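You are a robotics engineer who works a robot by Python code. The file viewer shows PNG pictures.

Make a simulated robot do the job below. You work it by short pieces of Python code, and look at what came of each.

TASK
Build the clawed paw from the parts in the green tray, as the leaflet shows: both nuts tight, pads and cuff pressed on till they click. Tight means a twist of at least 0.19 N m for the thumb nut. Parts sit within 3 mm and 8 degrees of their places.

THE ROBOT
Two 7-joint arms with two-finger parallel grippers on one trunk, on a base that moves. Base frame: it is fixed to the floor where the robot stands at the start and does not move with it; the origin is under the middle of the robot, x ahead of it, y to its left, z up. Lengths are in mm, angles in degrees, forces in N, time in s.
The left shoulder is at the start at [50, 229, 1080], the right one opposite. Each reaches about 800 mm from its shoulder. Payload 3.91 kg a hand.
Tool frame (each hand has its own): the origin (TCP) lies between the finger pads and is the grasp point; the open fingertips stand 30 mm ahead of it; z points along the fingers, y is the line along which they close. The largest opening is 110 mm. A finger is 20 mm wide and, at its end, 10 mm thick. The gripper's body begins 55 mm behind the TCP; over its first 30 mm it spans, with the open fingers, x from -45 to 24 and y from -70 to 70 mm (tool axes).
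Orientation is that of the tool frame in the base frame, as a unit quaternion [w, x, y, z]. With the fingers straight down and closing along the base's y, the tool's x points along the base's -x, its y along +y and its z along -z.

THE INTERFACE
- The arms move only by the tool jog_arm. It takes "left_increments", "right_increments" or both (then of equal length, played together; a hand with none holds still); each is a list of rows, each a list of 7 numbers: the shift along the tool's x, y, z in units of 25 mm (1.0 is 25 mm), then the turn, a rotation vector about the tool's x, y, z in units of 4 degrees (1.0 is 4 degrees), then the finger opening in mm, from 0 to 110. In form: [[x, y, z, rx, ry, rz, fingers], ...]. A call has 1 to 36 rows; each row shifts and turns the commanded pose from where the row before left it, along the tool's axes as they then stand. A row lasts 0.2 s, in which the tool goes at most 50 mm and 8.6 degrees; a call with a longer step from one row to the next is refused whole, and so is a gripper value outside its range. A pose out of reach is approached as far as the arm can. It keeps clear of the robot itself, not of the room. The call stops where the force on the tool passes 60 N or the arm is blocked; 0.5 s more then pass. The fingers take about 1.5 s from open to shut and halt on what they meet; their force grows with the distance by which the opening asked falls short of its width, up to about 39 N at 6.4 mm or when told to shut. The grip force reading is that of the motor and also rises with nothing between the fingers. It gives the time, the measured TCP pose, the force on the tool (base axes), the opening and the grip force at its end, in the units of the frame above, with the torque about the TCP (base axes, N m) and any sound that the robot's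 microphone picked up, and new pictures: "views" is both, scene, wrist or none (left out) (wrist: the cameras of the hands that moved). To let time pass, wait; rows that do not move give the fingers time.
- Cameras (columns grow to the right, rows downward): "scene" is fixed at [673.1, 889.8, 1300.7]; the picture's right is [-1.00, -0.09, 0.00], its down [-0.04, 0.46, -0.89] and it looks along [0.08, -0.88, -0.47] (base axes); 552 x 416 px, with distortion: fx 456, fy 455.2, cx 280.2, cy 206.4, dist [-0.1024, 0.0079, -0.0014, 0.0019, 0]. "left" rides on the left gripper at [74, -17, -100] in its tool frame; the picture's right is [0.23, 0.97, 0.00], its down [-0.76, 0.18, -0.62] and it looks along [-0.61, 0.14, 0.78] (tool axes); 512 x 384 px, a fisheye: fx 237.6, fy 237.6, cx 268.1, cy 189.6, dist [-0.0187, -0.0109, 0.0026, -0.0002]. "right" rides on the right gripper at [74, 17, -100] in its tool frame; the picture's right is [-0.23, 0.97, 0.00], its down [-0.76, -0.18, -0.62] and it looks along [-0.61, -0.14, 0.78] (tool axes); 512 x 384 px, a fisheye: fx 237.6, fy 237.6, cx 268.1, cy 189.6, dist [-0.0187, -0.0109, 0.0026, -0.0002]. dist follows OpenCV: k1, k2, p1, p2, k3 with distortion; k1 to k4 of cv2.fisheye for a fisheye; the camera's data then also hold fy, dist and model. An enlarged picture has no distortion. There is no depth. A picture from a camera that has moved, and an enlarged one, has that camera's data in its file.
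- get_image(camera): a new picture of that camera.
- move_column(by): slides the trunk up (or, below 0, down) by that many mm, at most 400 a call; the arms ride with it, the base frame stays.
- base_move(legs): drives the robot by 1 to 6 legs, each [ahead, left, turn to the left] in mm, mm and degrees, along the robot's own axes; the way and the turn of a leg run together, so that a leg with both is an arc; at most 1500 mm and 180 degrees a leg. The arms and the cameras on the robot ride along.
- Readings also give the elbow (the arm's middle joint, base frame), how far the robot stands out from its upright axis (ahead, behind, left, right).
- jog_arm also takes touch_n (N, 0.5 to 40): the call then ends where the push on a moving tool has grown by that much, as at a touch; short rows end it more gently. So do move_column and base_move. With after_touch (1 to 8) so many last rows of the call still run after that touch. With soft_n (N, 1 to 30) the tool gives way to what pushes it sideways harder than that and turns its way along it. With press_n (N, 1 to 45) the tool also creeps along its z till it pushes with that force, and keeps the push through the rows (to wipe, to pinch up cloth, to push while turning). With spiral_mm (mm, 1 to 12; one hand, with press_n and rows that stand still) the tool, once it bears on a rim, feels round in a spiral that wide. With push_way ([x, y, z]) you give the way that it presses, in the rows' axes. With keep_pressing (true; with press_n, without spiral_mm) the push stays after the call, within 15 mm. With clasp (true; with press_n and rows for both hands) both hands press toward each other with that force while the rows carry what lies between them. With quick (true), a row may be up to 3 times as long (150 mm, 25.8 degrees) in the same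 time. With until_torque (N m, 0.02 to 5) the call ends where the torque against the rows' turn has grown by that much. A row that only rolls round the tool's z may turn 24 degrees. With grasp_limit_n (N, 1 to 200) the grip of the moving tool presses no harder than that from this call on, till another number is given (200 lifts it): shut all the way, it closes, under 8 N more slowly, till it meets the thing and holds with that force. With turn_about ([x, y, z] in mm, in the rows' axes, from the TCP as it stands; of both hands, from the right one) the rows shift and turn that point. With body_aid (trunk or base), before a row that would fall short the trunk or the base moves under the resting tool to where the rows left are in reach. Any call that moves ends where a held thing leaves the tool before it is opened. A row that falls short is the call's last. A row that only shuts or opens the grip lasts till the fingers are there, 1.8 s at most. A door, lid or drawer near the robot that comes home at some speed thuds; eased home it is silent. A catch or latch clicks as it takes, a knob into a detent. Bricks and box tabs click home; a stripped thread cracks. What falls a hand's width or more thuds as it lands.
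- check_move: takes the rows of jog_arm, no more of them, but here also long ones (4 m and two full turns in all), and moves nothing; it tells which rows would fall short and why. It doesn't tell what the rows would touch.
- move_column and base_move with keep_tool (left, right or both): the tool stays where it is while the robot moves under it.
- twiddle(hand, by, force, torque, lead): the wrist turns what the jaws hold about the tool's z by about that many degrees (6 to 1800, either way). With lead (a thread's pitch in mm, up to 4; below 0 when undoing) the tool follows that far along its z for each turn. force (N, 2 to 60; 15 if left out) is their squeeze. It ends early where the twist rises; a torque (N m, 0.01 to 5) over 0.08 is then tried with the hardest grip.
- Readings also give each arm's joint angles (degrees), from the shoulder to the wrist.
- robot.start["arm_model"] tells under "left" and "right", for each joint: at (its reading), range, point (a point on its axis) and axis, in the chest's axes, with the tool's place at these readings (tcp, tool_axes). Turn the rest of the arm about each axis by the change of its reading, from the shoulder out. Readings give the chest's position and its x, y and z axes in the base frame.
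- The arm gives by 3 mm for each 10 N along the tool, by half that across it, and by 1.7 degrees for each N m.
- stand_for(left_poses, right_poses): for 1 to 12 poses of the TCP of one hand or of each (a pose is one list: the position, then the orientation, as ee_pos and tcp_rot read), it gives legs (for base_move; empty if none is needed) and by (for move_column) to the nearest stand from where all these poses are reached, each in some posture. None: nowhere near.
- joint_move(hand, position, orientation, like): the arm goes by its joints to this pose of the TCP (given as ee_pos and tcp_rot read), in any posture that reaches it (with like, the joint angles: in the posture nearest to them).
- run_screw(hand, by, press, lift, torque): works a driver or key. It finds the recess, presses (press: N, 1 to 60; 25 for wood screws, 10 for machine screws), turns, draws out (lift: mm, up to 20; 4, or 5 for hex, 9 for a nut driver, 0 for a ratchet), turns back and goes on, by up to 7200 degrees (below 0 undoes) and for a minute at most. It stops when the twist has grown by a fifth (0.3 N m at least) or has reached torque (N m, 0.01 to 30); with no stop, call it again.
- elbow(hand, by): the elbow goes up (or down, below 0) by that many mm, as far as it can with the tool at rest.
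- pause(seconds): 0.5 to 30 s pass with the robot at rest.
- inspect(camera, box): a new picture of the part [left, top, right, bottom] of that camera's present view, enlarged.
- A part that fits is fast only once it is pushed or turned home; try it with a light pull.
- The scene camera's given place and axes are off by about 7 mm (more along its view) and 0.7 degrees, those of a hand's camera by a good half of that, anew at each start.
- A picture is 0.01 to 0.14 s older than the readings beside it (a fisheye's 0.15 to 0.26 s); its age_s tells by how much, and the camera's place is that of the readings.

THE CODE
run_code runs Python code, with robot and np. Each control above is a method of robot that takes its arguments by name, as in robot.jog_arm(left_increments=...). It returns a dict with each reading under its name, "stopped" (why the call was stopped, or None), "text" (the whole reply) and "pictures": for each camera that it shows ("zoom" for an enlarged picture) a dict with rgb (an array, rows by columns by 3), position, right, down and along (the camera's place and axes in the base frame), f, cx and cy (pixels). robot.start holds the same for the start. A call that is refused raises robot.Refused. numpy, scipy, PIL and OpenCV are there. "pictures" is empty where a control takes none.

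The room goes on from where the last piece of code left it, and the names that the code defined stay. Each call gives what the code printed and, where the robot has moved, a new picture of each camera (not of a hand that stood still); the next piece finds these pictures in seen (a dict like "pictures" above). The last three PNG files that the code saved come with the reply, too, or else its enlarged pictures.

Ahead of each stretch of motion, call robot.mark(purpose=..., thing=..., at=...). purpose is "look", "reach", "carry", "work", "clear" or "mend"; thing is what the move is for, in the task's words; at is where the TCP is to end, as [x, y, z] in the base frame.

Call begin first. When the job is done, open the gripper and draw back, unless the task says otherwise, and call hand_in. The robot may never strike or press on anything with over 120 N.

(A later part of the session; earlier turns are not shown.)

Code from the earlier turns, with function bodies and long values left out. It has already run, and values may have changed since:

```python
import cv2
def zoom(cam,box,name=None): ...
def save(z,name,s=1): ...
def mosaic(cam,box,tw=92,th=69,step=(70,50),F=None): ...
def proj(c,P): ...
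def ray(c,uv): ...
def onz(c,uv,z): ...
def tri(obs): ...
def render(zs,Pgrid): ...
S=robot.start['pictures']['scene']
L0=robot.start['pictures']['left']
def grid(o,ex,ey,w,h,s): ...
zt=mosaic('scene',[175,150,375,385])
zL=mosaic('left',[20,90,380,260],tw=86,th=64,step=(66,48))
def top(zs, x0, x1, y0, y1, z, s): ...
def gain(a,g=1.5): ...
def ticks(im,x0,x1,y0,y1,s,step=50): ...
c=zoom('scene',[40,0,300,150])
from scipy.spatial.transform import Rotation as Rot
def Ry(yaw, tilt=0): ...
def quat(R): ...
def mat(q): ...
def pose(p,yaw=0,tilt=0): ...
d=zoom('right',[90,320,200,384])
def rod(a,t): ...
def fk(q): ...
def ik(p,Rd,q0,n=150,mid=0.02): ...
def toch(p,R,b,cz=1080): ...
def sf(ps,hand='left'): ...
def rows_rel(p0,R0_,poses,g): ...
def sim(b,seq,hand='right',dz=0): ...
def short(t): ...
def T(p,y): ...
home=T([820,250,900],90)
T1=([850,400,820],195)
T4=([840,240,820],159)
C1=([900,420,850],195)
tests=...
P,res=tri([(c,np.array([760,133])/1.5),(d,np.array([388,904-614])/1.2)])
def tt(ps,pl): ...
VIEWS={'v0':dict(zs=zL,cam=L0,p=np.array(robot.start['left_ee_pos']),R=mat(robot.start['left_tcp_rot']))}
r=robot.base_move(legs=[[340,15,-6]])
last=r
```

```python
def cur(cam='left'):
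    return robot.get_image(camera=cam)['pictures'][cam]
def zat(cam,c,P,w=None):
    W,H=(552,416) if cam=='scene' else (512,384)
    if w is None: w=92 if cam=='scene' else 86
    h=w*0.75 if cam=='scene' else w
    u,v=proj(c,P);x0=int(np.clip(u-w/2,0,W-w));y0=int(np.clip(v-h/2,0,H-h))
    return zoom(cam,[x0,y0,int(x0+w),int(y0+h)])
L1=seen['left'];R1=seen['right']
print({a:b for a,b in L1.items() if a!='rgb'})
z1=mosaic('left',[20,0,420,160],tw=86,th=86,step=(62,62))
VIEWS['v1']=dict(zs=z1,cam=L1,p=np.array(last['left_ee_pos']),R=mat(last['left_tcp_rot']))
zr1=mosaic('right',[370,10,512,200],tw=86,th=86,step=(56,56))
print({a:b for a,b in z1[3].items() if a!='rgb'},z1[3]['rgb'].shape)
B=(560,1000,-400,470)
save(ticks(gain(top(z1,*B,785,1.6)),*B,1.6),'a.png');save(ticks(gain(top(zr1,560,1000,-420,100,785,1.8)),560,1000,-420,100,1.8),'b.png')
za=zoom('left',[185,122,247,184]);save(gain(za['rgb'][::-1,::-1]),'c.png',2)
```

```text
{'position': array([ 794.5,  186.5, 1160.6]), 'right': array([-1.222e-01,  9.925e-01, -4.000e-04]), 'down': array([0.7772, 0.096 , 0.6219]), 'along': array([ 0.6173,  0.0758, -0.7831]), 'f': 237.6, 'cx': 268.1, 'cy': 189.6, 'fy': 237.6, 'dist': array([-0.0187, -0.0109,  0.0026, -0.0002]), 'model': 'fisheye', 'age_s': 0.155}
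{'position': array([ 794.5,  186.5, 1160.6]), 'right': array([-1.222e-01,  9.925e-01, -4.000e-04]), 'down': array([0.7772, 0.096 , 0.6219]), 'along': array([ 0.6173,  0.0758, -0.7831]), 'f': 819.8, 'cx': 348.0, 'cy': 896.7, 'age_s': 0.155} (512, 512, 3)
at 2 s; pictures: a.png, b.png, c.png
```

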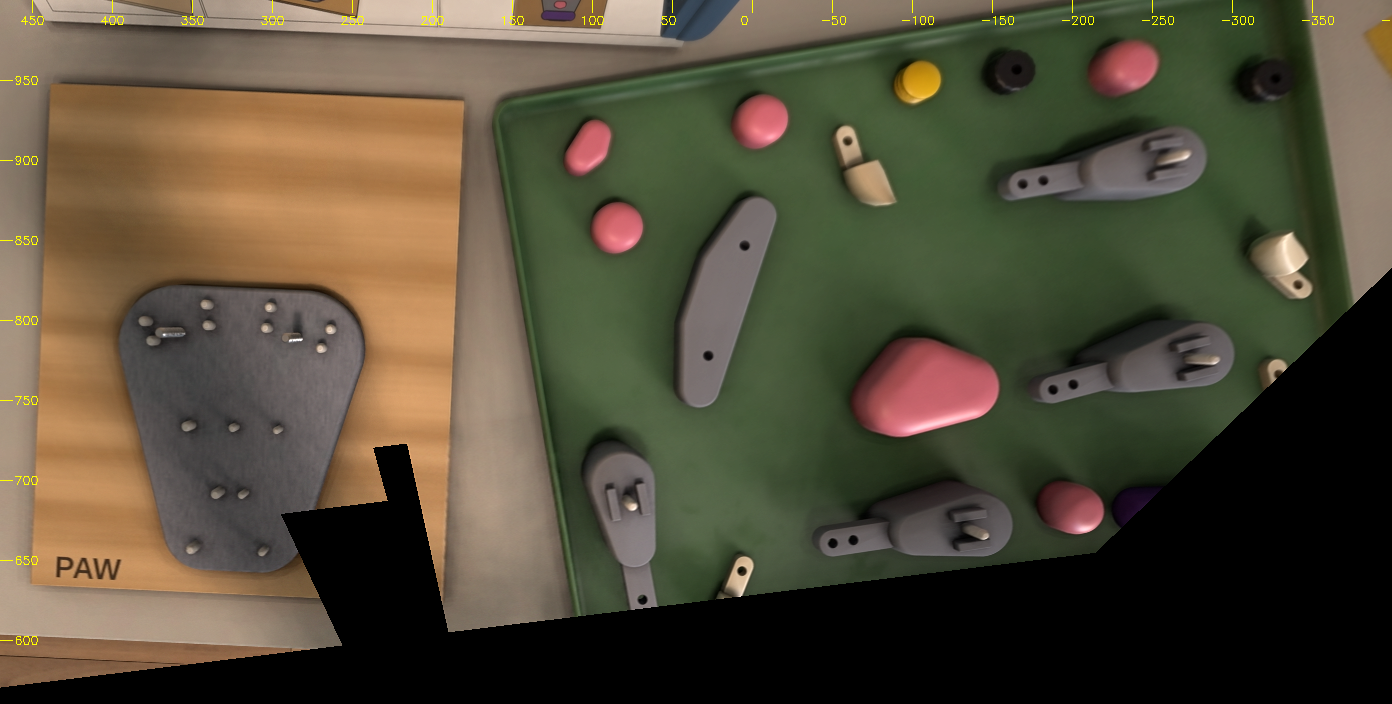

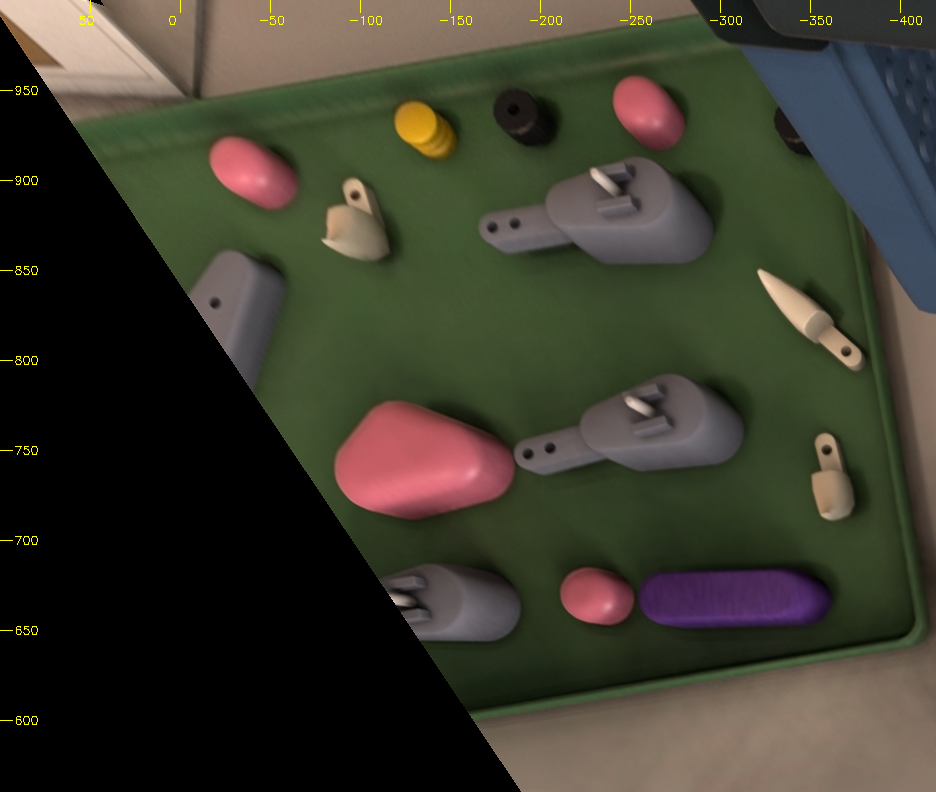

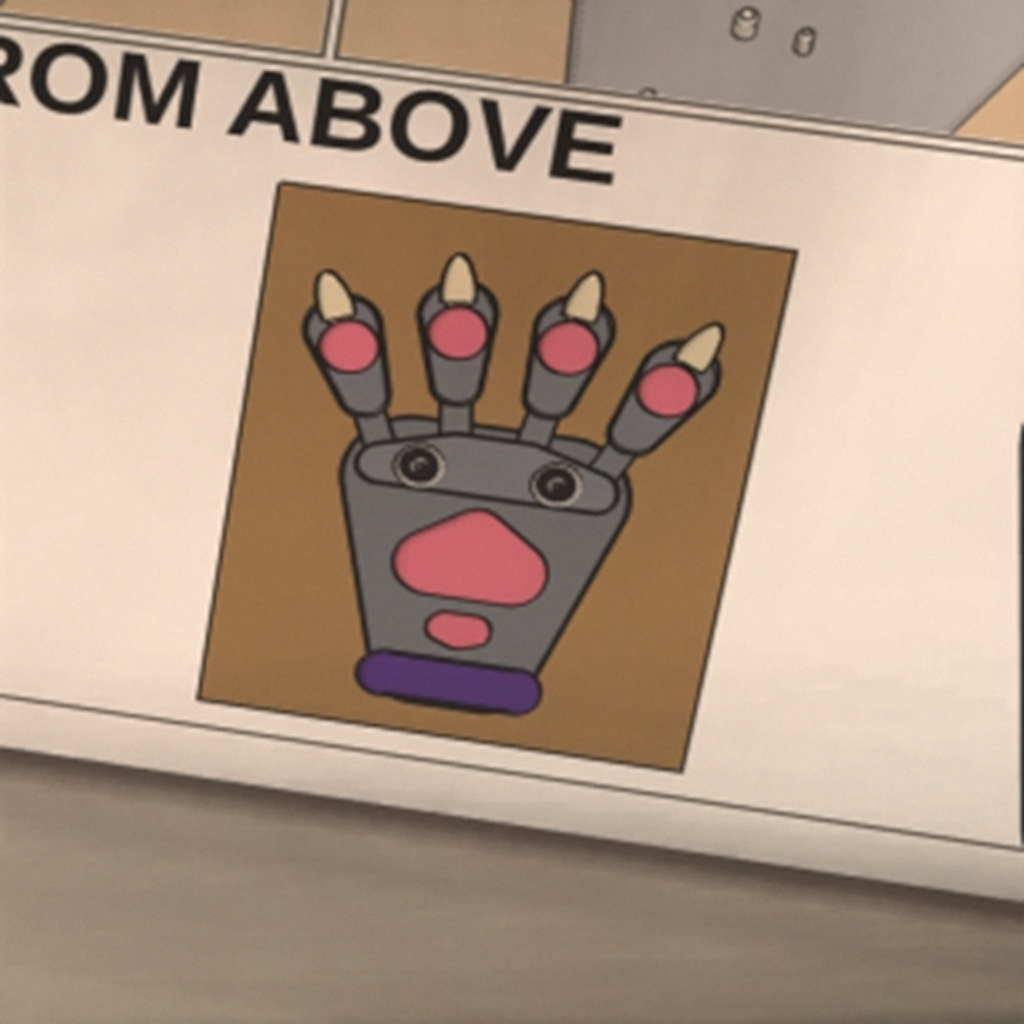

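```python
for P in [(800,340,795),(795,270,795),(730,320,795),(670,320,795),(612,75,793),(680,82,805),(652,-47,795),(747,-181,795),(778,27,778),(845,3,778),(873,-162,795),(908,102,780),(905,-58,780)]:
    z1.append(zat('left',L1,P,50))
zleaf=[zoom('left',[x,y,x+70,y+70]) for x in (170,225,280) for y in (120,165)]
def state(r=None):
    r=r or last
    return np.array(r['left_ee_pos'],float),mat(r['left_tcp_rot'])
def yaw_of(R): return np.degrees(np.arctan2(-R[1,0],-R[0,0]))
GRIP=110;YAW=-6.2
def report(r):
    p,R=state(r);global YAW
    y=yaw_of(R);YAW=y+360*round((YAW-y)/360)
    print('t',r['time_s'],'pos',p,'yaw %.2f'%YAW,'zaxis',np.round(R[:2,2]*57.3,2),'F',r['left_contact_force'],'M',r['left_ft_torque'],'w',r['left_grip_width'],'gf',r['left_grip_force'],'elb',r['left_elbow'],'q',r['left_joint angles'],'stop',r['stopped'])
    extra=[l for l in r['text'].split('\n') if not l.startswith(('left_','right_','time_s','trunk travel','robot x','stands out','chest '))]
    if extra: print('   ',extra)
from scipy.interpolate import PchipInterpolator
def plan(wps,v=38,w=8.0,g=None,gspan=(0,1),nmax=36,ease=True):
    """smooth rows through waypoints [(pos,yaw)], from the measured pose"""
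    p0,R0_=state();pts=np.array([np.r_[p0,YAW]]+[np.r_[np.array(p,float),y] for p,y in wps])
    seg=np.maximum(np.linalg.norm(np.diff(pts[:,:3],axis=0),axis=1)/v,np.abs(np.diff(pts[:,3]))/w)+1e-6
    s=np.r_[0,np.cumsum(seg)];f=PchipInterpolator(s,pts,axis=0)
    ss=np.linspace(0,s[-1],600);X=f(ss)
    d=np.maximum(np.linalg.norm(np.diff(X[:,:3],axis=0),axis=1)/v,np.abs(np.diff(X[:,3]))/w);c=np.r_[0,np.cumsum(d)]
    n=max(1,int(np.ceil(c[-1])))
    wts=np.ones(n)
    if ease and c[-1]>1.2:
        wts=np.r_[0.5,np.ones(max(int(np.ceil(c[-1]-1.25)),0)),0.55,0.2]
    u=np.cumsum(wts)/wts.sum()
    X=f(np.interp(u*c[-1],c,ss))
    err=Rot.from_matrix(R0_@Ry(YAW).T).as_rotvec()
    poses=[(x[:3],Rot.from_rotvec(err*(1-uu)).as_matrix()@Ry(x[3])) for x,uu in zip(X,u)]
    g1=GRIP if g is None else g
    gs=[float(GRIP+(g1-GRIP)*np.clip((uu-gspan[0])/(gspan[1]-gspan[0]),0,1)) for uu in u]
    return rows_rel(p0,R0_,poses,gs),pts[-1,3],g1
def go(wps,check=True,**kw):
    global last,GRIP,YAW
    jk={k:kw.pop(k) for k in list(kw) if k in('touch_n','grasp_limit_n','after_touch','soft_n')}
    rows,y,g1=plan(wps,**kw)
    if check:
        for i in range(0,1):
            t=robot.check_move(left_increments=rows[:36])['text']
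            if 'every row' not in t: raise RuntimeError(t)
    for i in range(0,len(rows),36):
        last=robot.jog_arm(left_increments=rows[i:i+36],**jk)
        if last['stopped']: break
    GRIP=g1;YAW=y;report(last);return last
def snap(name,pts,w=50,extra=None):
    c=cur('left');p,R=state()
    zs=[]
    for P in pts:
        try: zs.append(zat('left',c,P,w))
        except Exception as e: print('zoom failed',P,e)
    VIEWS[name]=dict(zs=zs,cam=c,p=p,R=R);return VIEWS[name]
robot.mark(purpose='reach',thing='first toe',at=[740,130,915])
go([([740,130,915],4)],g=80)
```

```text
t 4.5 pos [739.9 130.8 916.3] yaw 4.01 zaxis [0.11 0.12] F [0.7, -0.4, -0.3] M [-0.01, 0.0, -0.02] w 80.3 gf 0.0 elb [653.3, 419.1, 1112.0] q [98.2, 49.6, -94.5, 120.7, -84.6, 88.9, -99.0] stop None
    ["left joints allow a turn about the tool's z of: [70.0, -270.0]"]
at 4 s; pictures: scene, left, 266_zoom.png, 267_zoom.png, 268_zoom.png
```

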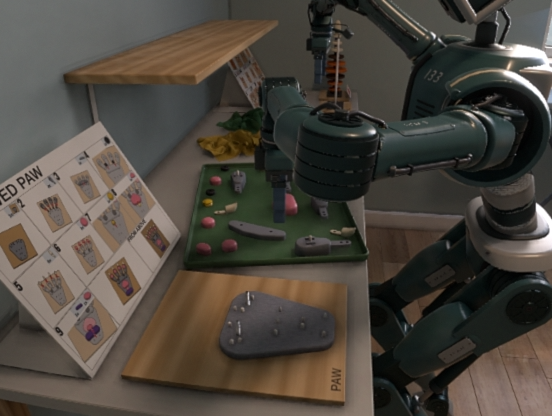

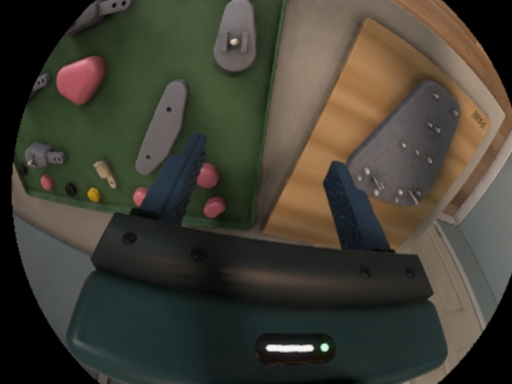

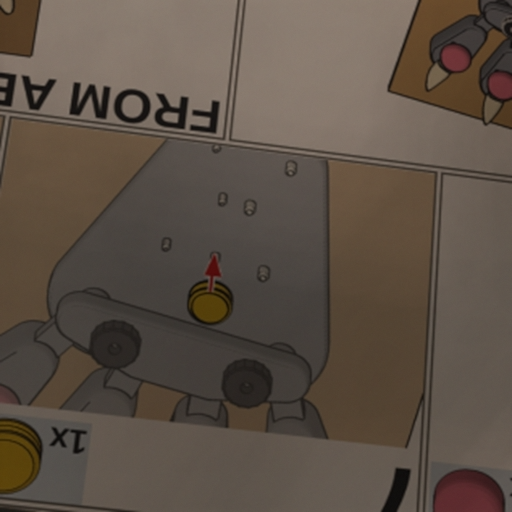

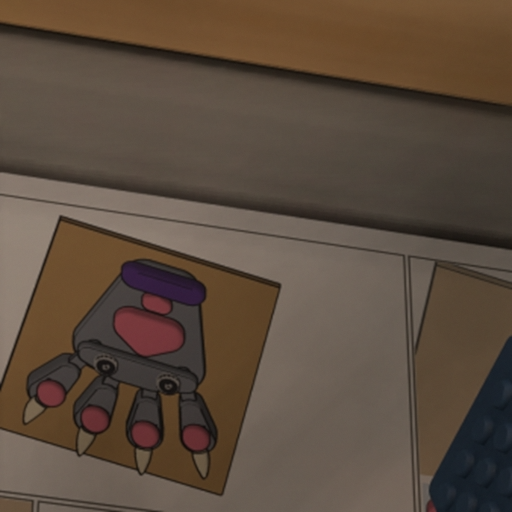

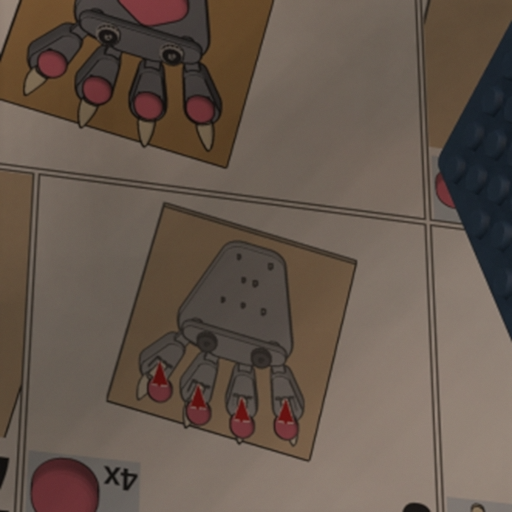

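```python
PTS=[(800,340,795),(795,370,795),(795,295,795),(790,265,795),(730,345,795),(730,300,795),(690,325,795),(655,345,795),(655,305,795),(612,75,793),(680,82,805),(652,-47,795),(747,-181,795),(778,27,778),(845,3,778),(873,-162,795),(908,102,780),(905,-58,780),(740,-105,785),(670,-120,800)]
V=snap('v2',PTS,50)
V['fing']=[zoom('left',[175,120,225,170]),zoom('left',[312,148,362,198])]
VIEWS['s0']=dict(zs=zt,cam=S)
def best(zs,P,m=25):
    o=[]
    for z in zs:
        if (np.array(P)-z['position'])@z['along']<=0: continue
        u,v=proj(z,P);h,w=z['rgb'].shape[:2];e=min(u,v,w-u,h-v)
        if e>m:o.append((z['f']*min(1,e/70),z))
    return max(o,key=lambda t:t[0])[1] if o else None
def patch(z,P,hw=8,s=12,z0=None):
    P=np.array(P,float)
    G=grid(P+[hw,hw,0],np.array([0,-1.,0]),np.array([-1.,0,0]),2*hw,2*hw,s)
    uv=proj(z,G).astype(np.float32);return cv2.remap(z['rgb'],uv[...,0],uv[...,1],cv2.INTER_CUBIC)
def facing(z,P,hw=10,s=12):
    P=np.array(P,float);n=P-z['position'];n/=np.linalg.norm(n);ex=np.cross(n,[0,0,1.]);ex/=np.linalg.norm(ex);ey=np.cross(n,ex)
    G=grid(P-hw*ex-hw*ey,ex,ey,2*hw,2*hw,s);uv=proj(z,G).astype(np.float32);return cv2.remap(z['rgb'],uv[...,0],uv[...,1],cv2.INTER_CUBIC)
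def tile(ims,nc):
    h=max(i.shape[0] for i in ims);w=max(i.shape[1] for i in ims);nr=-(-len(ims)//nc);o=np.zeros((nr*(h+2),nc*(w+2),3),np.uint8)
    for k,i in enumerate(ims):o[(k//nc)*(h+2):(k//nc)*(h+2)+i.shape[0],(k%nc)*(w+2):(k%nc)*(w+2)+i.shape[1]]=i
    return o
ims=[]
for vn in ['s0','v0','v1','v2']:
    for P in [(730,350,795),(730,322,795),(730,295,795),(785,268,795),(786,359,805)]:
        z=best(VIEWS[vn]['zs'],P);ims.append(gain(facing(z,P,16,7)) if z else np.zeros((10,10,3),np.uint8))
save(tile(ims,5),'a.png');save(gain(tile([z['rgb'] for z in V['fing']],2),2),'b.png')
```

```text
at 4 s; pictures: a.png, b.png
```

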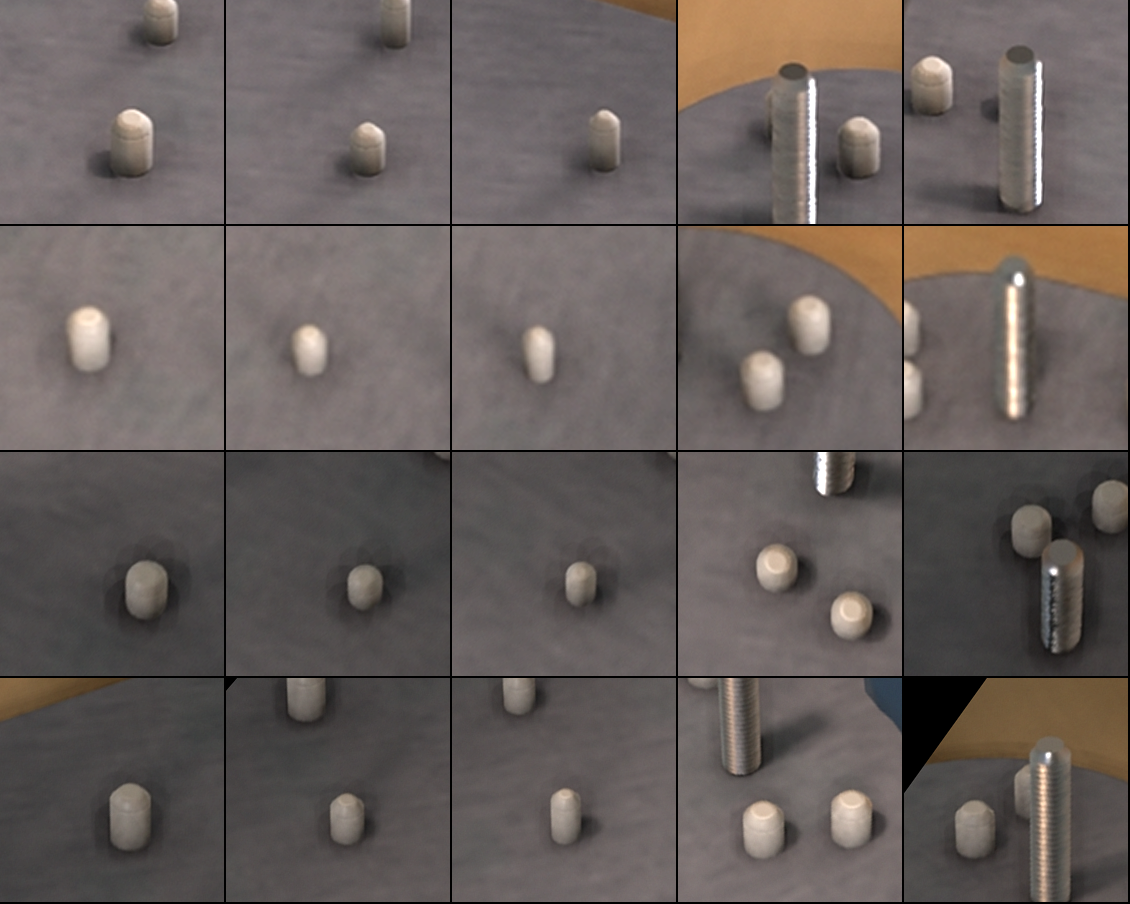

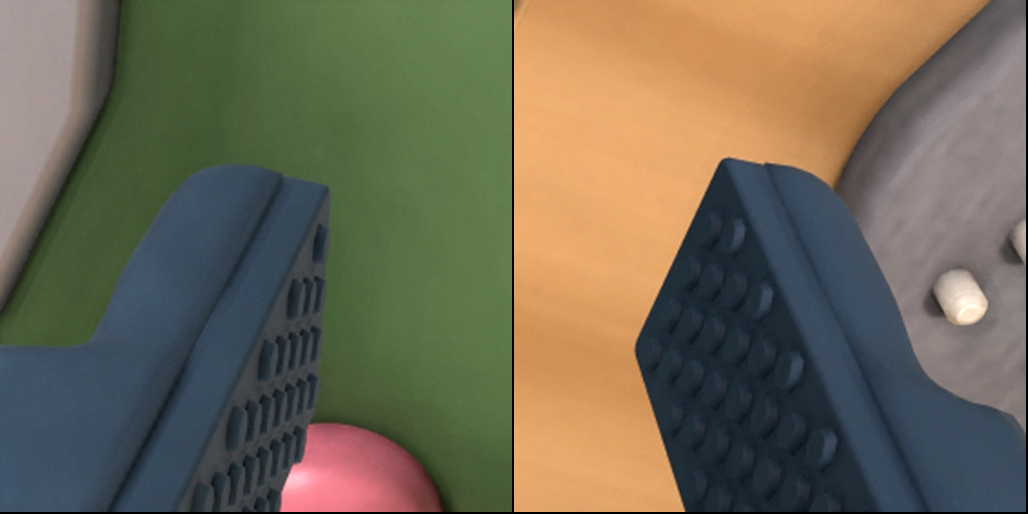

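```python
from scipy.ndimage import map_coordinates,gaussian_filter
from scipy.optimize import least_squares,minimize
from scipy.spatial import ConvexHull
def gray(im): return im.astype(float)@[0.4,0.4,0.2]
def fit_hole(z,P,r=3.2,search=9,dbg=None,sign=1):
    s=10;hw=search+r+3;im=patch(z,P,hw,s);g=np.log(gaussian_filter(gray(im),1.0)+8)
    n=int((r+1.4)*s);yy,xx=np.mgrid[-n:n+1,-n:n+1];rr=np.hypot(xx,yy)/s
    k=np.exp(-((rr-r-0.6)/0.4)**2);k2=np.exp(-((rr-r+0.7)/0.5)**2);K=(k/k.sum()-k2/k2.sum())*sign
    sc=cv2.filter2D(g,-1,K);N=g.shape[0];yy,xx=np.mgrid[:N,:N];dd=np.hypot(xx-hw*s,yy-hw*s)/s
    sc=sc*(dd<search)*(1-0.3*dd/search);v,u=np.unravel_index(sc.argmax(),sc.shape);c0=np.array([u,v],float);r0=r*s
    th=np.linspace(0,2*np.pi,48,endpoint=False);D=np.c_[np.cos(th),np.sin(th)]
    g=gaussian_filter(gray(im),1.0)
    for it in range(3):
        t=np.arange(-7,7.1,0.5)+r0;X=c0[None,None]+D[:,None]*t[None,:,None]
        pr=map_coordinates(g,[X[...,1],X[...,0]],order=1);gr=np.clip(np.gradient(pr,axis=1)*sign,0,None)**3+1e-9
        e=c0+D*((gr*t).sum(1)/gr.sum(1))[:,None]
        o=least_squares(lambda p:np.hypot(*(e-p[:2]).T)-p[2],np.r_[c0,r0],loss='cauchy',f_scale=1.0);c0=o.x[:2];r0=o.x[2]
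    Q=np.array(P,float)+[hw-c0[1]/s,hw-c0[0]/s,0]
    if dbg is not None:
        im=gain(im).copy();cv2.circle(im,tuple((c0*16).astype(int)),int(r0*16),(255,0,0),1,cv2.LINE_AA,4)
        dbg.append(cv2.getRectSubPix(im,(110,110),tuple(map(float,c0))))
    return Q,r0/s,np.median(abs(o.fun))/s
def sil(z,P,prof):
    th=np.linspace(0,2*np.pi,40,endpoint=False)
    X=np.vstack([np.c_[P[0]+r*np.cos(th),P[1]+r*np.sin(th),np.full(40,P[2]+h)] for r,h in prof]);uv=proj(z,X);H=uv[ConvexHull(uv).vertices]
    H=np.vstack([H,H[:1]]);s=np.r_[0,np.cumsum(np.linalg.norm(np.diff(H,axis=0),axis=1))];ss=np.linspace(0,s[-1],80,endpoint=False)
    E=np.c_[np.interp(ss,s,H[:,0]),np.interp(ss,s,H[:,1])];T_=np.roll(E,-1,0)-np.roll(E,1,0);N=np.c_[T_[:,1],-T_[:,0]];N/=np.linalg.norm(N,axis=1)[:,None]
    return E,N
def pinprof(r,h): return [(r,-h/2),(r,h/2-2.3),(r*0.52,h/2)]
def fit_sil(z,P,prof,search=7,dbg=None,chan=None,signed=True):
    P=np.array(P,float);E,N=sil(z,P,prof);dep=(P-z['position'])@z['along'];pm=z['f']/dep
    g=gaussian_filter(np.log(gray(z['rgb'])+10) if chan is None else chan(z['rgb']),0.9);d=max(0.3*pm,1.2)
    def sc(o):
        o=np.atleast_2d(o);A=E[None]+o[:,None]-d*N;Bq=E[None]+o[:,None]+d*N
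        df=map_coordinates(g,[A[...,1],A[...,0]],order=1,mode='nearest')-map_coordinates(g,[Bq[...,1],Bq[...,0]],order=1,mode='nearest')
        if not signed: df=abs(df)
        return np.tanh(df/0.3).mean(1)
    t=np.arange(-search,search+.01,0.3)*pm;O=np.stack(np.meshgrid(t,t),-1).reshape(-1,2);v=sc(O)*(1-0.15*np.linalg.norm(O,axis=1)/(search*pm))
    o=minimize(lambda o:-sc(o)[0],O[v.argmax()],method='Nelder-Mead',options=dict(xatol=0.02,initial_simplex=O[v.argmax()]+np.array([[0,0],[1,0],[0,1.]])))
    uv=proj(z,P)+o.x;Q=onz(z,uv,P[2])
    if dbg is not None:
        im=gain(z['rgb']).copy()
        for e in (E+o.x)[::2]: cv2.circle(im,tuple(np.round(e).astype(int)),0,(255,0,0),-1)
        w=int(max(np.ptp(E,axis=0))*1.35);dbg.append(cv2.resize(cv2.getRectSubPix(im,(w,w),tuple(map(float,uv))),(110,110),interpolation=cv2.INTER_AREA))
    return Q,-o.fun
ZP=792.0
FE={'Ah1':(606,73,794),'Ah2':(619,75,794),'Bh1':(653,-42,794),'Bh2':(655,-54,794),'Ch1':(749,-175,794),'Ch2':(752,-188,794),'Dh1':(876,-158,794),'Dh2':(878,-171,794),'bar1':(775,26,779),'bar2':(845,3,779),'cl2':(909,-60,782),'cl1':(635,7,782)}
PINS={'p4a':(779,271),'p4b':(791,265),'p3a':(792,305),'p3b':(805,303),'p2a':(794,339),'p2b':(807,340),'p1a':(784,372),'p1b':(796,377),'mL':(731,350),'mC':(730,323),'mR':(729,296),'cL':(690,332),'cR':(689,317),'uL':(655,347),'uR':(653,304)}
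PR={k:3.0 for k in PINS};PR.update(mC=2.5,mR=2.2,cR=2.2,uR=2.2)
for k,v in PINS.items(): FE[k]=(v[0],v[1],792.)
FE={k:np.array(v,float) for k,v in FE.items()}
OBS={}
def measure(vn,keys=None,search=7,corr=None,show=True):
    dbg=[]
    for k in keys or FE:
        zs=VIEWS[vn]['zs'] if corr is None else [corr(vn,z) for z in VIEWS[vn]['zs']]
        z=best(zs,FE[k])
        if z is None: continue
        n=len(dbg)
        if k in PR: Q,q=fit_sil(z,FE[k],pinprof(PR[k],9.0 if k!='mC' else 7.0),search,dbg);ok=q>0.55;txt='%.2f'%q
        else: Q,r_,q=fit_hole(z,FE[k],3.0 if k!='xx' else 3,search,dbg);ok=q<0.09 and 2.3<r_<3.9;txt='%.1f %.2f'%(r_,q)
        d_=Q-z['position'];dc=np.array([d_@z['right'],d_@z['down'],d_@z['along']]);dc/=np.linalg.norm(dc)
        if ok: OBS[vn,k]=dc
        else: OBS.pop((vn,k),None)
        cv2.putText(dbg[-1],vn+k,(1,10),0,0.4,(0,255,0) if ok else (255,0,0));cv2.putText(dbg[-1],txt,(1,106),0,0.4,(0,255,0) if ok else (255,0,0))
    return dbg
D=[]
for vn in ['v0','v1','v2']: D+=measure(vn)
save(tile(D,12),'a.png')
```

```text
at 4 s; pictures: a.png
```

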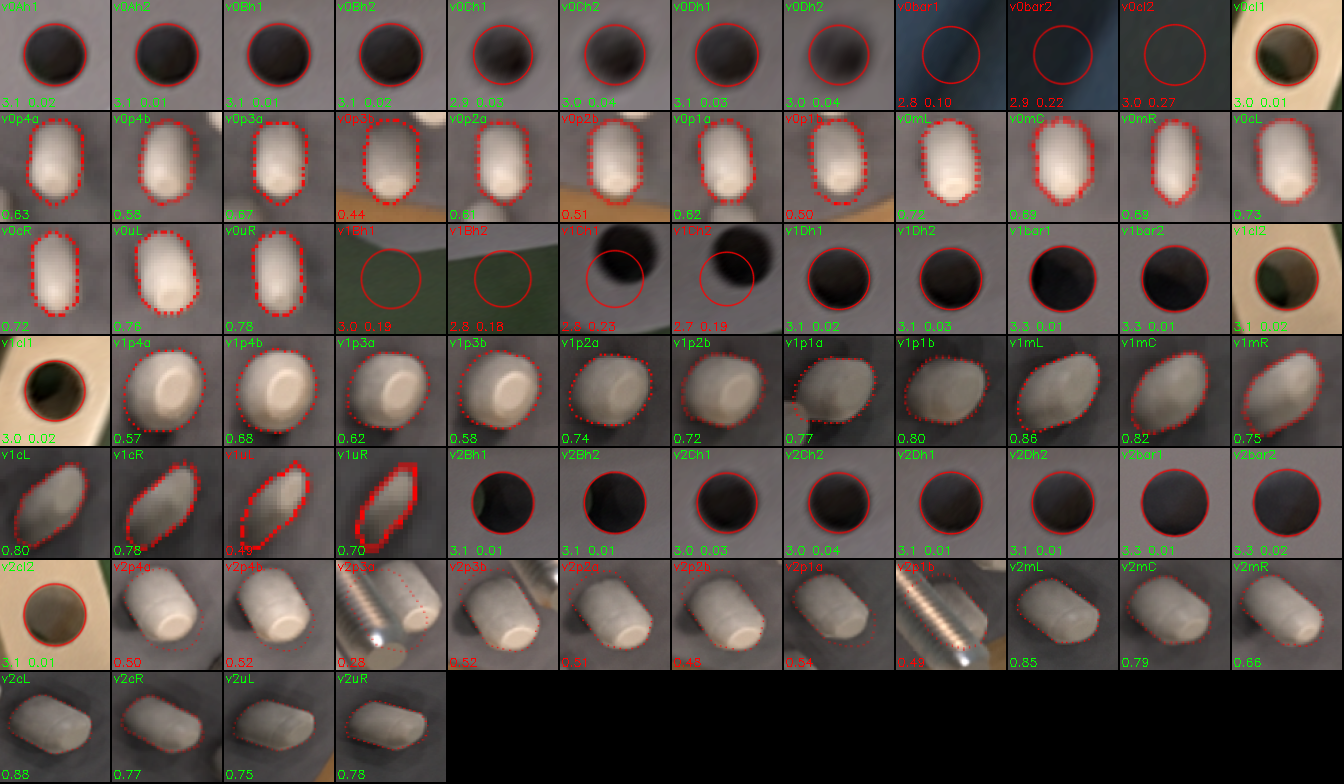

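```python
PH={k:(7.6 if k[0]=='p' else 8.6) for k in PR};PH['mC']=7.0
def pinprof(r,h): return [(r,-h/2),(r,h/2-1.9),(r-1.3,h/2)]
def Cm(c): return np.c_[c['right'],c['down'],c['along']]
def orth(M): U,_,Vt=np.linalg.svd(M);return U@Vt
CAL=dict(m=np.zeros(6),s=np.zeros(6),v={})
def campose(vn,cal=None):
    cal=cal or CAL;c=VIEWS[vn]['cam'];R=orth(Cm(c));p=c['position'].astype(float)
    if vn[0]=='s': m=cal['s'];return p+m[:3],Rot.from_rotvec(np.radians(m[3:])).as_matrix()@R
    m=cal['m'];v=cal['v'].get(vn,np.zeros(6))
    return p+R@m[:3]+v[:3],Rot.from_rotvec(np.radians(v[3:])).as_matrix()@R@Rot.from_rotvec(np.radians(m[3:])).as_matrix()
def corr(vn,z):
    p,R=campose(vn);o=dict(z);o.update(position=p,right=R[:,0],down=R[:,1],along=R[:,2]);return o
def czs(vn): return [corr(vn,z) for z in VIEWS[vn]['zs']]
def measure(vn,keys=None,search=7,thr=0.5):
    dbg=[];zs=czs(vn)
    for k in keys or FE:
        z=best(zs,FE[k])
        if z is None: continue
        if k in PR: Q,q=fit_sil(z,FE[k],pinprof(PR[k],PH[k]),search,dbg);ok=q>thr;txt='%.2f'%q
        else: Q,r_,q=fit_hole(z,FE[k],3.1,search,dbg);ok=q<0.07 and 2.7<r_<3.6;txt='%.1f %.2f'%(r_,q)
        d_=Cm(z).T@(Q-z['position']);d_/=np.linalg.norm(d_)
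        if ok: OBS[vn,k]=d_
        else: OBS.pop((vn,k),None)
        col=(0,255,0) if ok else (255,0,0)
        cv2.putText(dbg[-1],vn+k,(1,10),0,0.4,col);cv2.putText(dbg[-1],txt,(1,106),0,0.4,col)
    return dbg
EXTRA=[]
def ba(verbose=True):
    global CAL
    vs=sorted({v for v,k in OBS if v[0]!='s'});ks=sorted({k for v,k in OBS});ob=list(OBS.items())
    allv=sorted({v for v,k in OBS});vi=np.array([allv.index(v) for (v,k),d in ob]);ki=np.array([ks.index(k) for (v,k),d in ob]);Dd=np.array([d for _,d in ob])
    X0=np.array([FE[k] for k in ks]);sig=np.array([0.2 if v[0]=='s' else 0.12 for (v,k),d in ob])
    def un(x): return dict(m=x[:6],s=x[6:12],v={v:x[12+6*i:18+6*i] for i,v in enumerate(vs)}),x[12+6*len(vs):].reshape(-1,3)
    def res(x,raw=False):
        cal,X=un(x);cp=[campose(v,cal) for v in allv];Pp=np.array([c_[0] for c_ in cp])[vi];Rr=np.array([c_[1] for c_ in cp])[vi]
        w=np.einsum('nij,nj->ni',Rr,Dd);dd=X[ki]-Pp;e=dd-w*(dd*w).sum(1)[:,None]
        if raw: return e
        e=e/(sig+0.0002*np.linalg.norm(dd,axis=1))[:,None];n=np.linalg.norm(e,axis=1,keepdims=True);e=e/np.sqrt(1+(n/3)**2)**0.8
        o=[e.ravel(),cal['m']/[4,4,4,.4,.4,.4],cal['s']/[7,7,7,.7,.7,.7],(X-X0).ravel()/30]
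        for v in vs:o.append(cal['v'][v]/[.5,.5,.5,.06,.06,.06])
        for f in EXTRA:o.append(f(cal,dict(zip(ks,X))))
        return np.concatenate(o)
    x0=np.r_[CAL['m'],CAL['s'],np.concatenate([CAL['v'].get(v,np.zeros(6)) for v in vs]),X0.ravel()]
    o=least_squares(res,x0,method='lm');cal,X=un(o.x);CAL=dict(m=cal['m'],s=cal['s'],v={**CAL['v'],**cal['v']})
    for k,x in zip(ks,X):FE[k]=x
    e=np.linalg.norm(res(o.x,True),axis=1);sd=np.sqrt(np.diag(np.linalg.inv(o.jac.T@o.jac)))
    print('mount',np.round(cal['m'],2),'sd',np.round(sd[:6],2),'scene',np.round(cal['s'],2),'med',np.round(np.median(e),3))
    if verbose:
        for v in vs:print(' ',v,np.round(cal['v'][v],2))
    print(' bad',[(k,round(x,2)) for (k,d),x in zip(ob,e) if x>0.5])
for k in ['v1Bh1']:pass
for k in [('v2','p3a'),('v2','p1b')]:OBS.pop(k,None)
ba()
D=[]
for vn in ['v0','v1','v2']: measure(vn,search=3)
D=measure('s0',search=6);ba()
for vn in ['v0','v1','v2','s0']: D=measure(vn,search=1.5)
ba();save(tile(D,12),'a.png')
for k in FE: print(k,np.round(FE[k],1),sum(1 for v,kk in OBS if kk==k),end='; ')
```

```text
mount [ 1.56  1.26 -2.05  0.41  0.05  0.36] sd [2.93 3.11 3.23 0.14 0.16 0.18] scene [0. 0. 0. 0. 0. 0.] med 0.032
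  v0 [ 0.13 -0.14 -0.2  -0.01  0.    0.03]
  v1 [ 0.07  0.08  0.32 -0.02 -0.03 -0.05]
  v2 [-0.2   0.07 -0.08  0.03  0.04  0.02]
 bad []
mount [ 0.24  0.74 -1.82  0.36  0.12  0.45] sd [2.63 2.78 2.95 0.13 0.15 0.15] scene [ 0.95  4.03 -3.    0.02 -0.21  0.22] med 0.047
  v0 [ 0.17 -0.16 -0.16 -0.01  0.    0.02]
  v1 [ 0.03  0.06  0.41 -0.04 -0.04 -0.05]
  v2 [-0.2   0.09 -0.22  0.04  0.05  0.02]
 bad [(('s0', 'cR'), np.float64(10.25))]
mount [-0.23  0.28 -1.73  0.35  0.14  0.46] sd [2.59 2.75 2.92 0.13 0.15 0.15] scene [ 3.4   5.08 -4.24 -0.11 -0.06  0.08] med 0.049
  v0 [ 0.14 -0.21 -0.18 -0.01  0.    0.02]
  v1 [ 0.04  0.05  0.43 -0.04 -0.04 -0.05]
  v2 [-0.2   0.14 -0.23  0.04  0.06  0.02]
 bad [(('v0', 'bar2'), np.float64(10.51))]
Ah1 [606.9  67.6 782.8] 2; Ah2 [619.7  70.2 783. ] 2; Bh1 [655.1 -49.8 783. ] 4; Bh2 [657.  -62.7 783.1] 4; Ch1 [ 751.3 -188.   783. ] 4; Ch2 [ 754.5 -200.8  782.9] 4; Dh1 [ 880.7 -169.2  782.8] 4; Dh2 [ 882.9 -182.1  782.8] 4; bar1 [773.6  25.2 775.8] 3; bar2 [844.    1.7 775.9] 4; cl2 [913.1 -69.5 767.6] 3; cl1 [6.314e+02 2.000e-01 7.677e+02] 3; p4a [780.1 271.5 787.4] 3; p4b [791.7 265.6 787.3] 3; p3a [792.9 305.6 787.4] 3; p3b [805.7 303.2 787.4] 4; p2a [794.7 342.  787.3] 3; p2b [807.7 343.2 787.3] 4; p1a [785.4 377.3 787.1] 4; p1b [797.6 382.  787.3] 4; mL [731.9 355.2 788. ] 4; mC [730.5 327.1 787. ] 3; mR [729.1 299.  788.1] 3; cL [689.7 337.1 788.1] 4; cR [688.9 321.1 788.1] 3; uL [655.3 352.9 788.1] 4; uR [653.  308.8 788.2] 3;
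at 4 s; pictures: a.png
```

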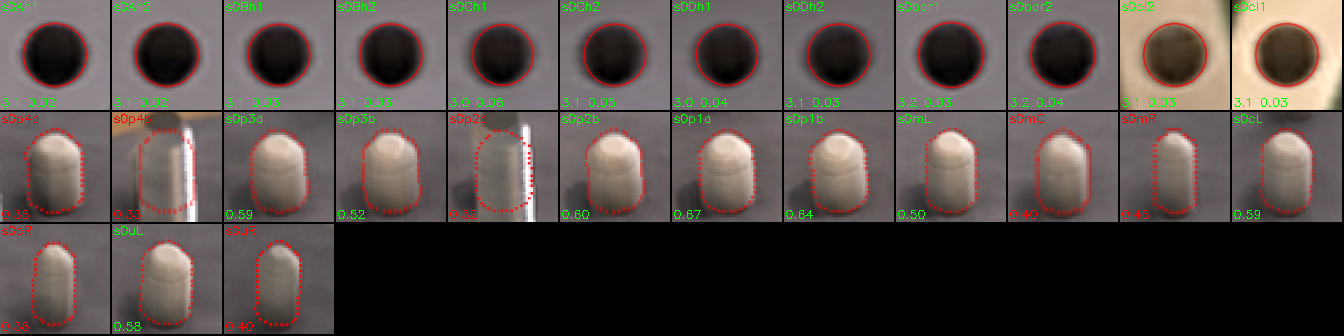

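```python
OBS.pop(('v0','bar2'),None)
Rn=None
# nominal camera in tool frame
offs=[];
for vn in ['v0','v1','v2']:
    V=VIEWS[vn];offs.append(V['R'].T@(V['cam']['position']-V['p']));print(vn,np.round(offs[-1],1),np.round(V['R'].T@orth(Cm(V['cam'])),4).ravel())
RC=orth(np.mean([VIEWS[v]['R'].T@Cm(VIEWS[v]['cam']) for v in ['v0','v1','v2']],0));PC=np.array([74.,-17,-100])
def tcam(z,cal=None):
    m=(cal or CAL)['m'];R=RC@Rot.from_rotvec(np.radians(m[3:])).as_matrix();o=dict(z);o.update(position=PC+RC@m[:3],right=R[:,0],down=R[:,1],along=R[:,2]);return o
F=VIEWS['v2']['fing']
for z,uv in [(F[0],(329,187)),(F[1],(209,158)),(F[1],(121,350))]:
    print(np.round(onz(tcam(z),uv,30),2))
# top view of toe A
def topv(vn,P,hw,s,g=1.5,step=10):
    B=(P[0]-hw,P[0]+hw,P[1]-hw,P[1]+hw);return ticks(gain(top(czs(vn),*B,P[2],s),g),*B,s,step=20)
zA=zoom('left',[195,0,275,80]);VIEWS['v2']['zs'].append(zA)
def side(vn,P,hw,s,n):
    # vertical plane through P with horizontal direction n
    n=np.array(n,float);n/=np.linalg.norm(n);ez=np.array([0,0,-1.])
    return gain(render(czs(vn),grid(np.array(P)-hw*n-0.5*hw*ez,n,ez,2*hw,hw,s)))
uA=FE['Ah2']-FE['Ah1'];print(np.degrees(np.arctan2(uA[1],uA[0])))
save(tile([topv('v2',(675,80,795),60,5),topv('v1',(675,80,795),60,5)],2),'a.png')
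save(side('s0',(660,78,785),70,8,-np.r_[uA[:2],0]),'b.png')
```

```text
v0 [ 73.6 -17.  -99.5] [ 2.271e-01 -7.622e-01 -6.062e-01  9.739e-01  1.780e-01  1.411e-01
  3.000e-04 -6.224e-01  7.827e-01]
v1 [  72.2  -16.8 -100.7] [ 2.285e-01 -7.623e-01 -6.055e-01  9.735e-01  1.792e-01  1.418e-01
  4.000e-04 -6.219e-01  7.831e-01]
v2 [  71.3  -19.1 -100.1] [ 2.269e-01 -7.618e-01 -6.067e-01  9.739e-01  1.777e-01  1.411e-01
  3.000e-04 -6.229e-01  7.823e-01]
[  7.59 -39.88  30.  ]
[ 7.48 42.78 30.  ]
[-12.07  42.88  30.  ]
11.401746025354626
at 4 s; pictures: a.png, b.png
```

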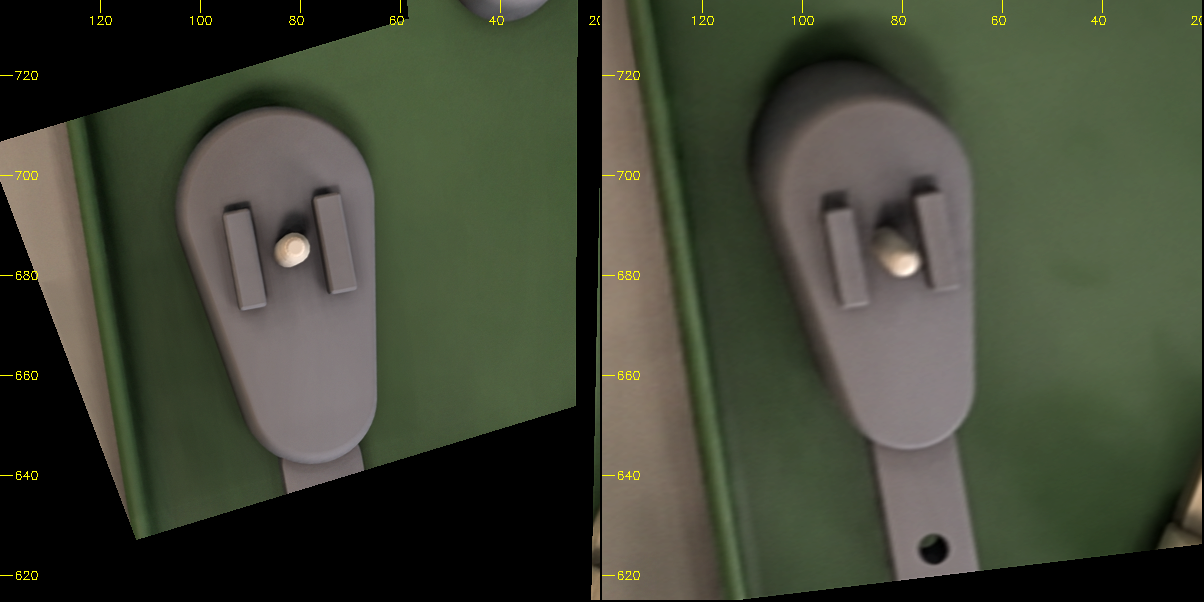

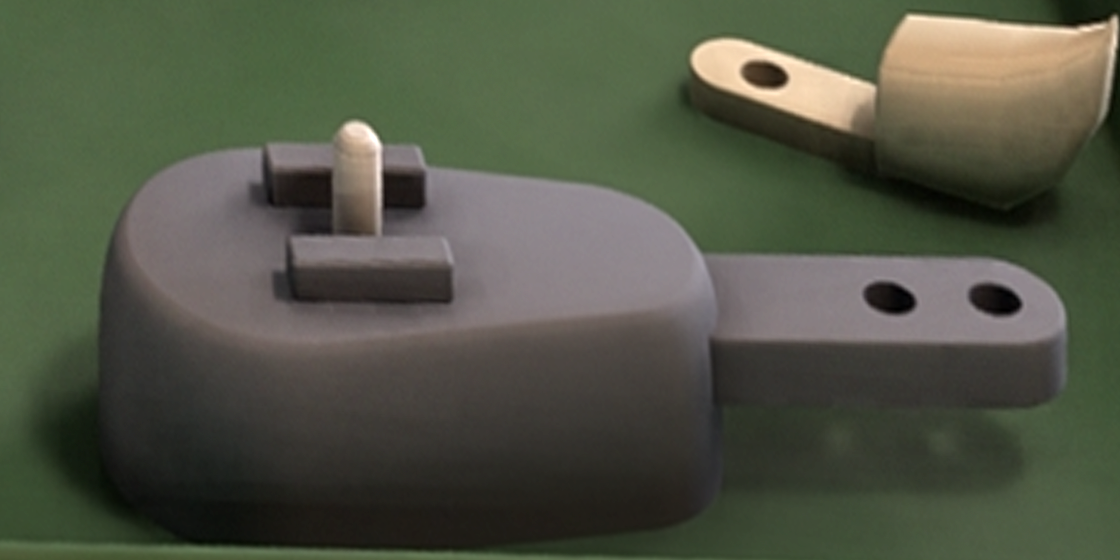

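```python
robot.mark(purpose='reach',thing='first toe',at=[684,84,804])
go([([686,85,872],10),([684,84,845],11.4)],g=52)
V=snap('v3',[(612,69,783),(685,83,795),(655,-55,783),(752,-195,783),(774,25,776),(631,0,768),(655,352,788),(653,309,788),(689,329,788),(730,299,788),(731,350,788),(785,268,788),(800,343,788),(790,380,788),(799,304,788)],50)
def fingz(w):
    c=tcam(L0);o=[]
    for sg in(-1,1):
        u,v=proj(c,[0,sg*(w/2+2),26]);o.append(zoom('left',[int(u-25),int(v-25),int(u+25),int(v+25)]))
    return o
V['fing']=fingz(52)
save(gain(tile([z['rgb'] for z in V['fing']],2),2),'a.png')
D=measure('v3',search=4);ba();save(tile(D,12),'b.png');print(V['R'].T@(V['cam']['position']-V['p']))
zz=[zL,z1]
ims=[]
for sg in (-1,1):
    zs=[tcam(z) for z in zL];ims.append(gain(render(zs,grid(np.array([20,sg*56-15,30.]),np.array([0,1.,0]),np.array([-1.,0,0]),30,40,12)),2))
for Vn,w in (('v2',80.3),('v3',last['left_grip_width'])):
  for i,sg in enumerate((-1,1)):
    ims.append(gain(render([tcam(VIEWS[Vn]['fing'][i])],grid(np.array([20,sg*(w/2+1.05)-15,30.]),np.array([0,1.,0]),np.array([-1.,0,0]),30,40,12)),2))
save(tile([ims[i] for i in (0,2,4,1,3,5)],3),'c.png')
```

```text
t 6.3 pos [685.5  83.6 845.5] yaw 11.14 zaxis [-0.13  0.1 ] F [-0.4, 0.9, -0.6] M [0.01, 0.0, -0.03] w 52.0 gf 0.0 elb [683.8, 379.7, 1081.0] q [92.2, 41.3, -100.9, 127.9, -94.4, 81.6, -75.8] stop None
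    ["left joints allow a turn about the tool's z of: [90.0, -250.0]"]
mount [-1.24 -2.02 -3.09  0.37  0.19  0.47] sd [2.23 2.57 2.85 0.11 0.13 0.14] scene [ 1.65  2.14 -4.06 -0.06 -0.05  0.02] med 0.058
  v0 [ 0.36 -0.09  0.    0.01 -0.03 -0.06]
  v1 [-0.11 -0.04  0.43 -0.05 -0.03 -0.13]
  v2 [-0.56  0.68  0.11  0.06  0.05 -0.06]
  v3 [ 0.33 -0.56 -0.52 -0.02  0.03  0.24]
 bad []
[  73.51463666  -17.14389396 -100.30575805]
at 6 s; pictures: scene, left, a.png, b.png, c.png
```

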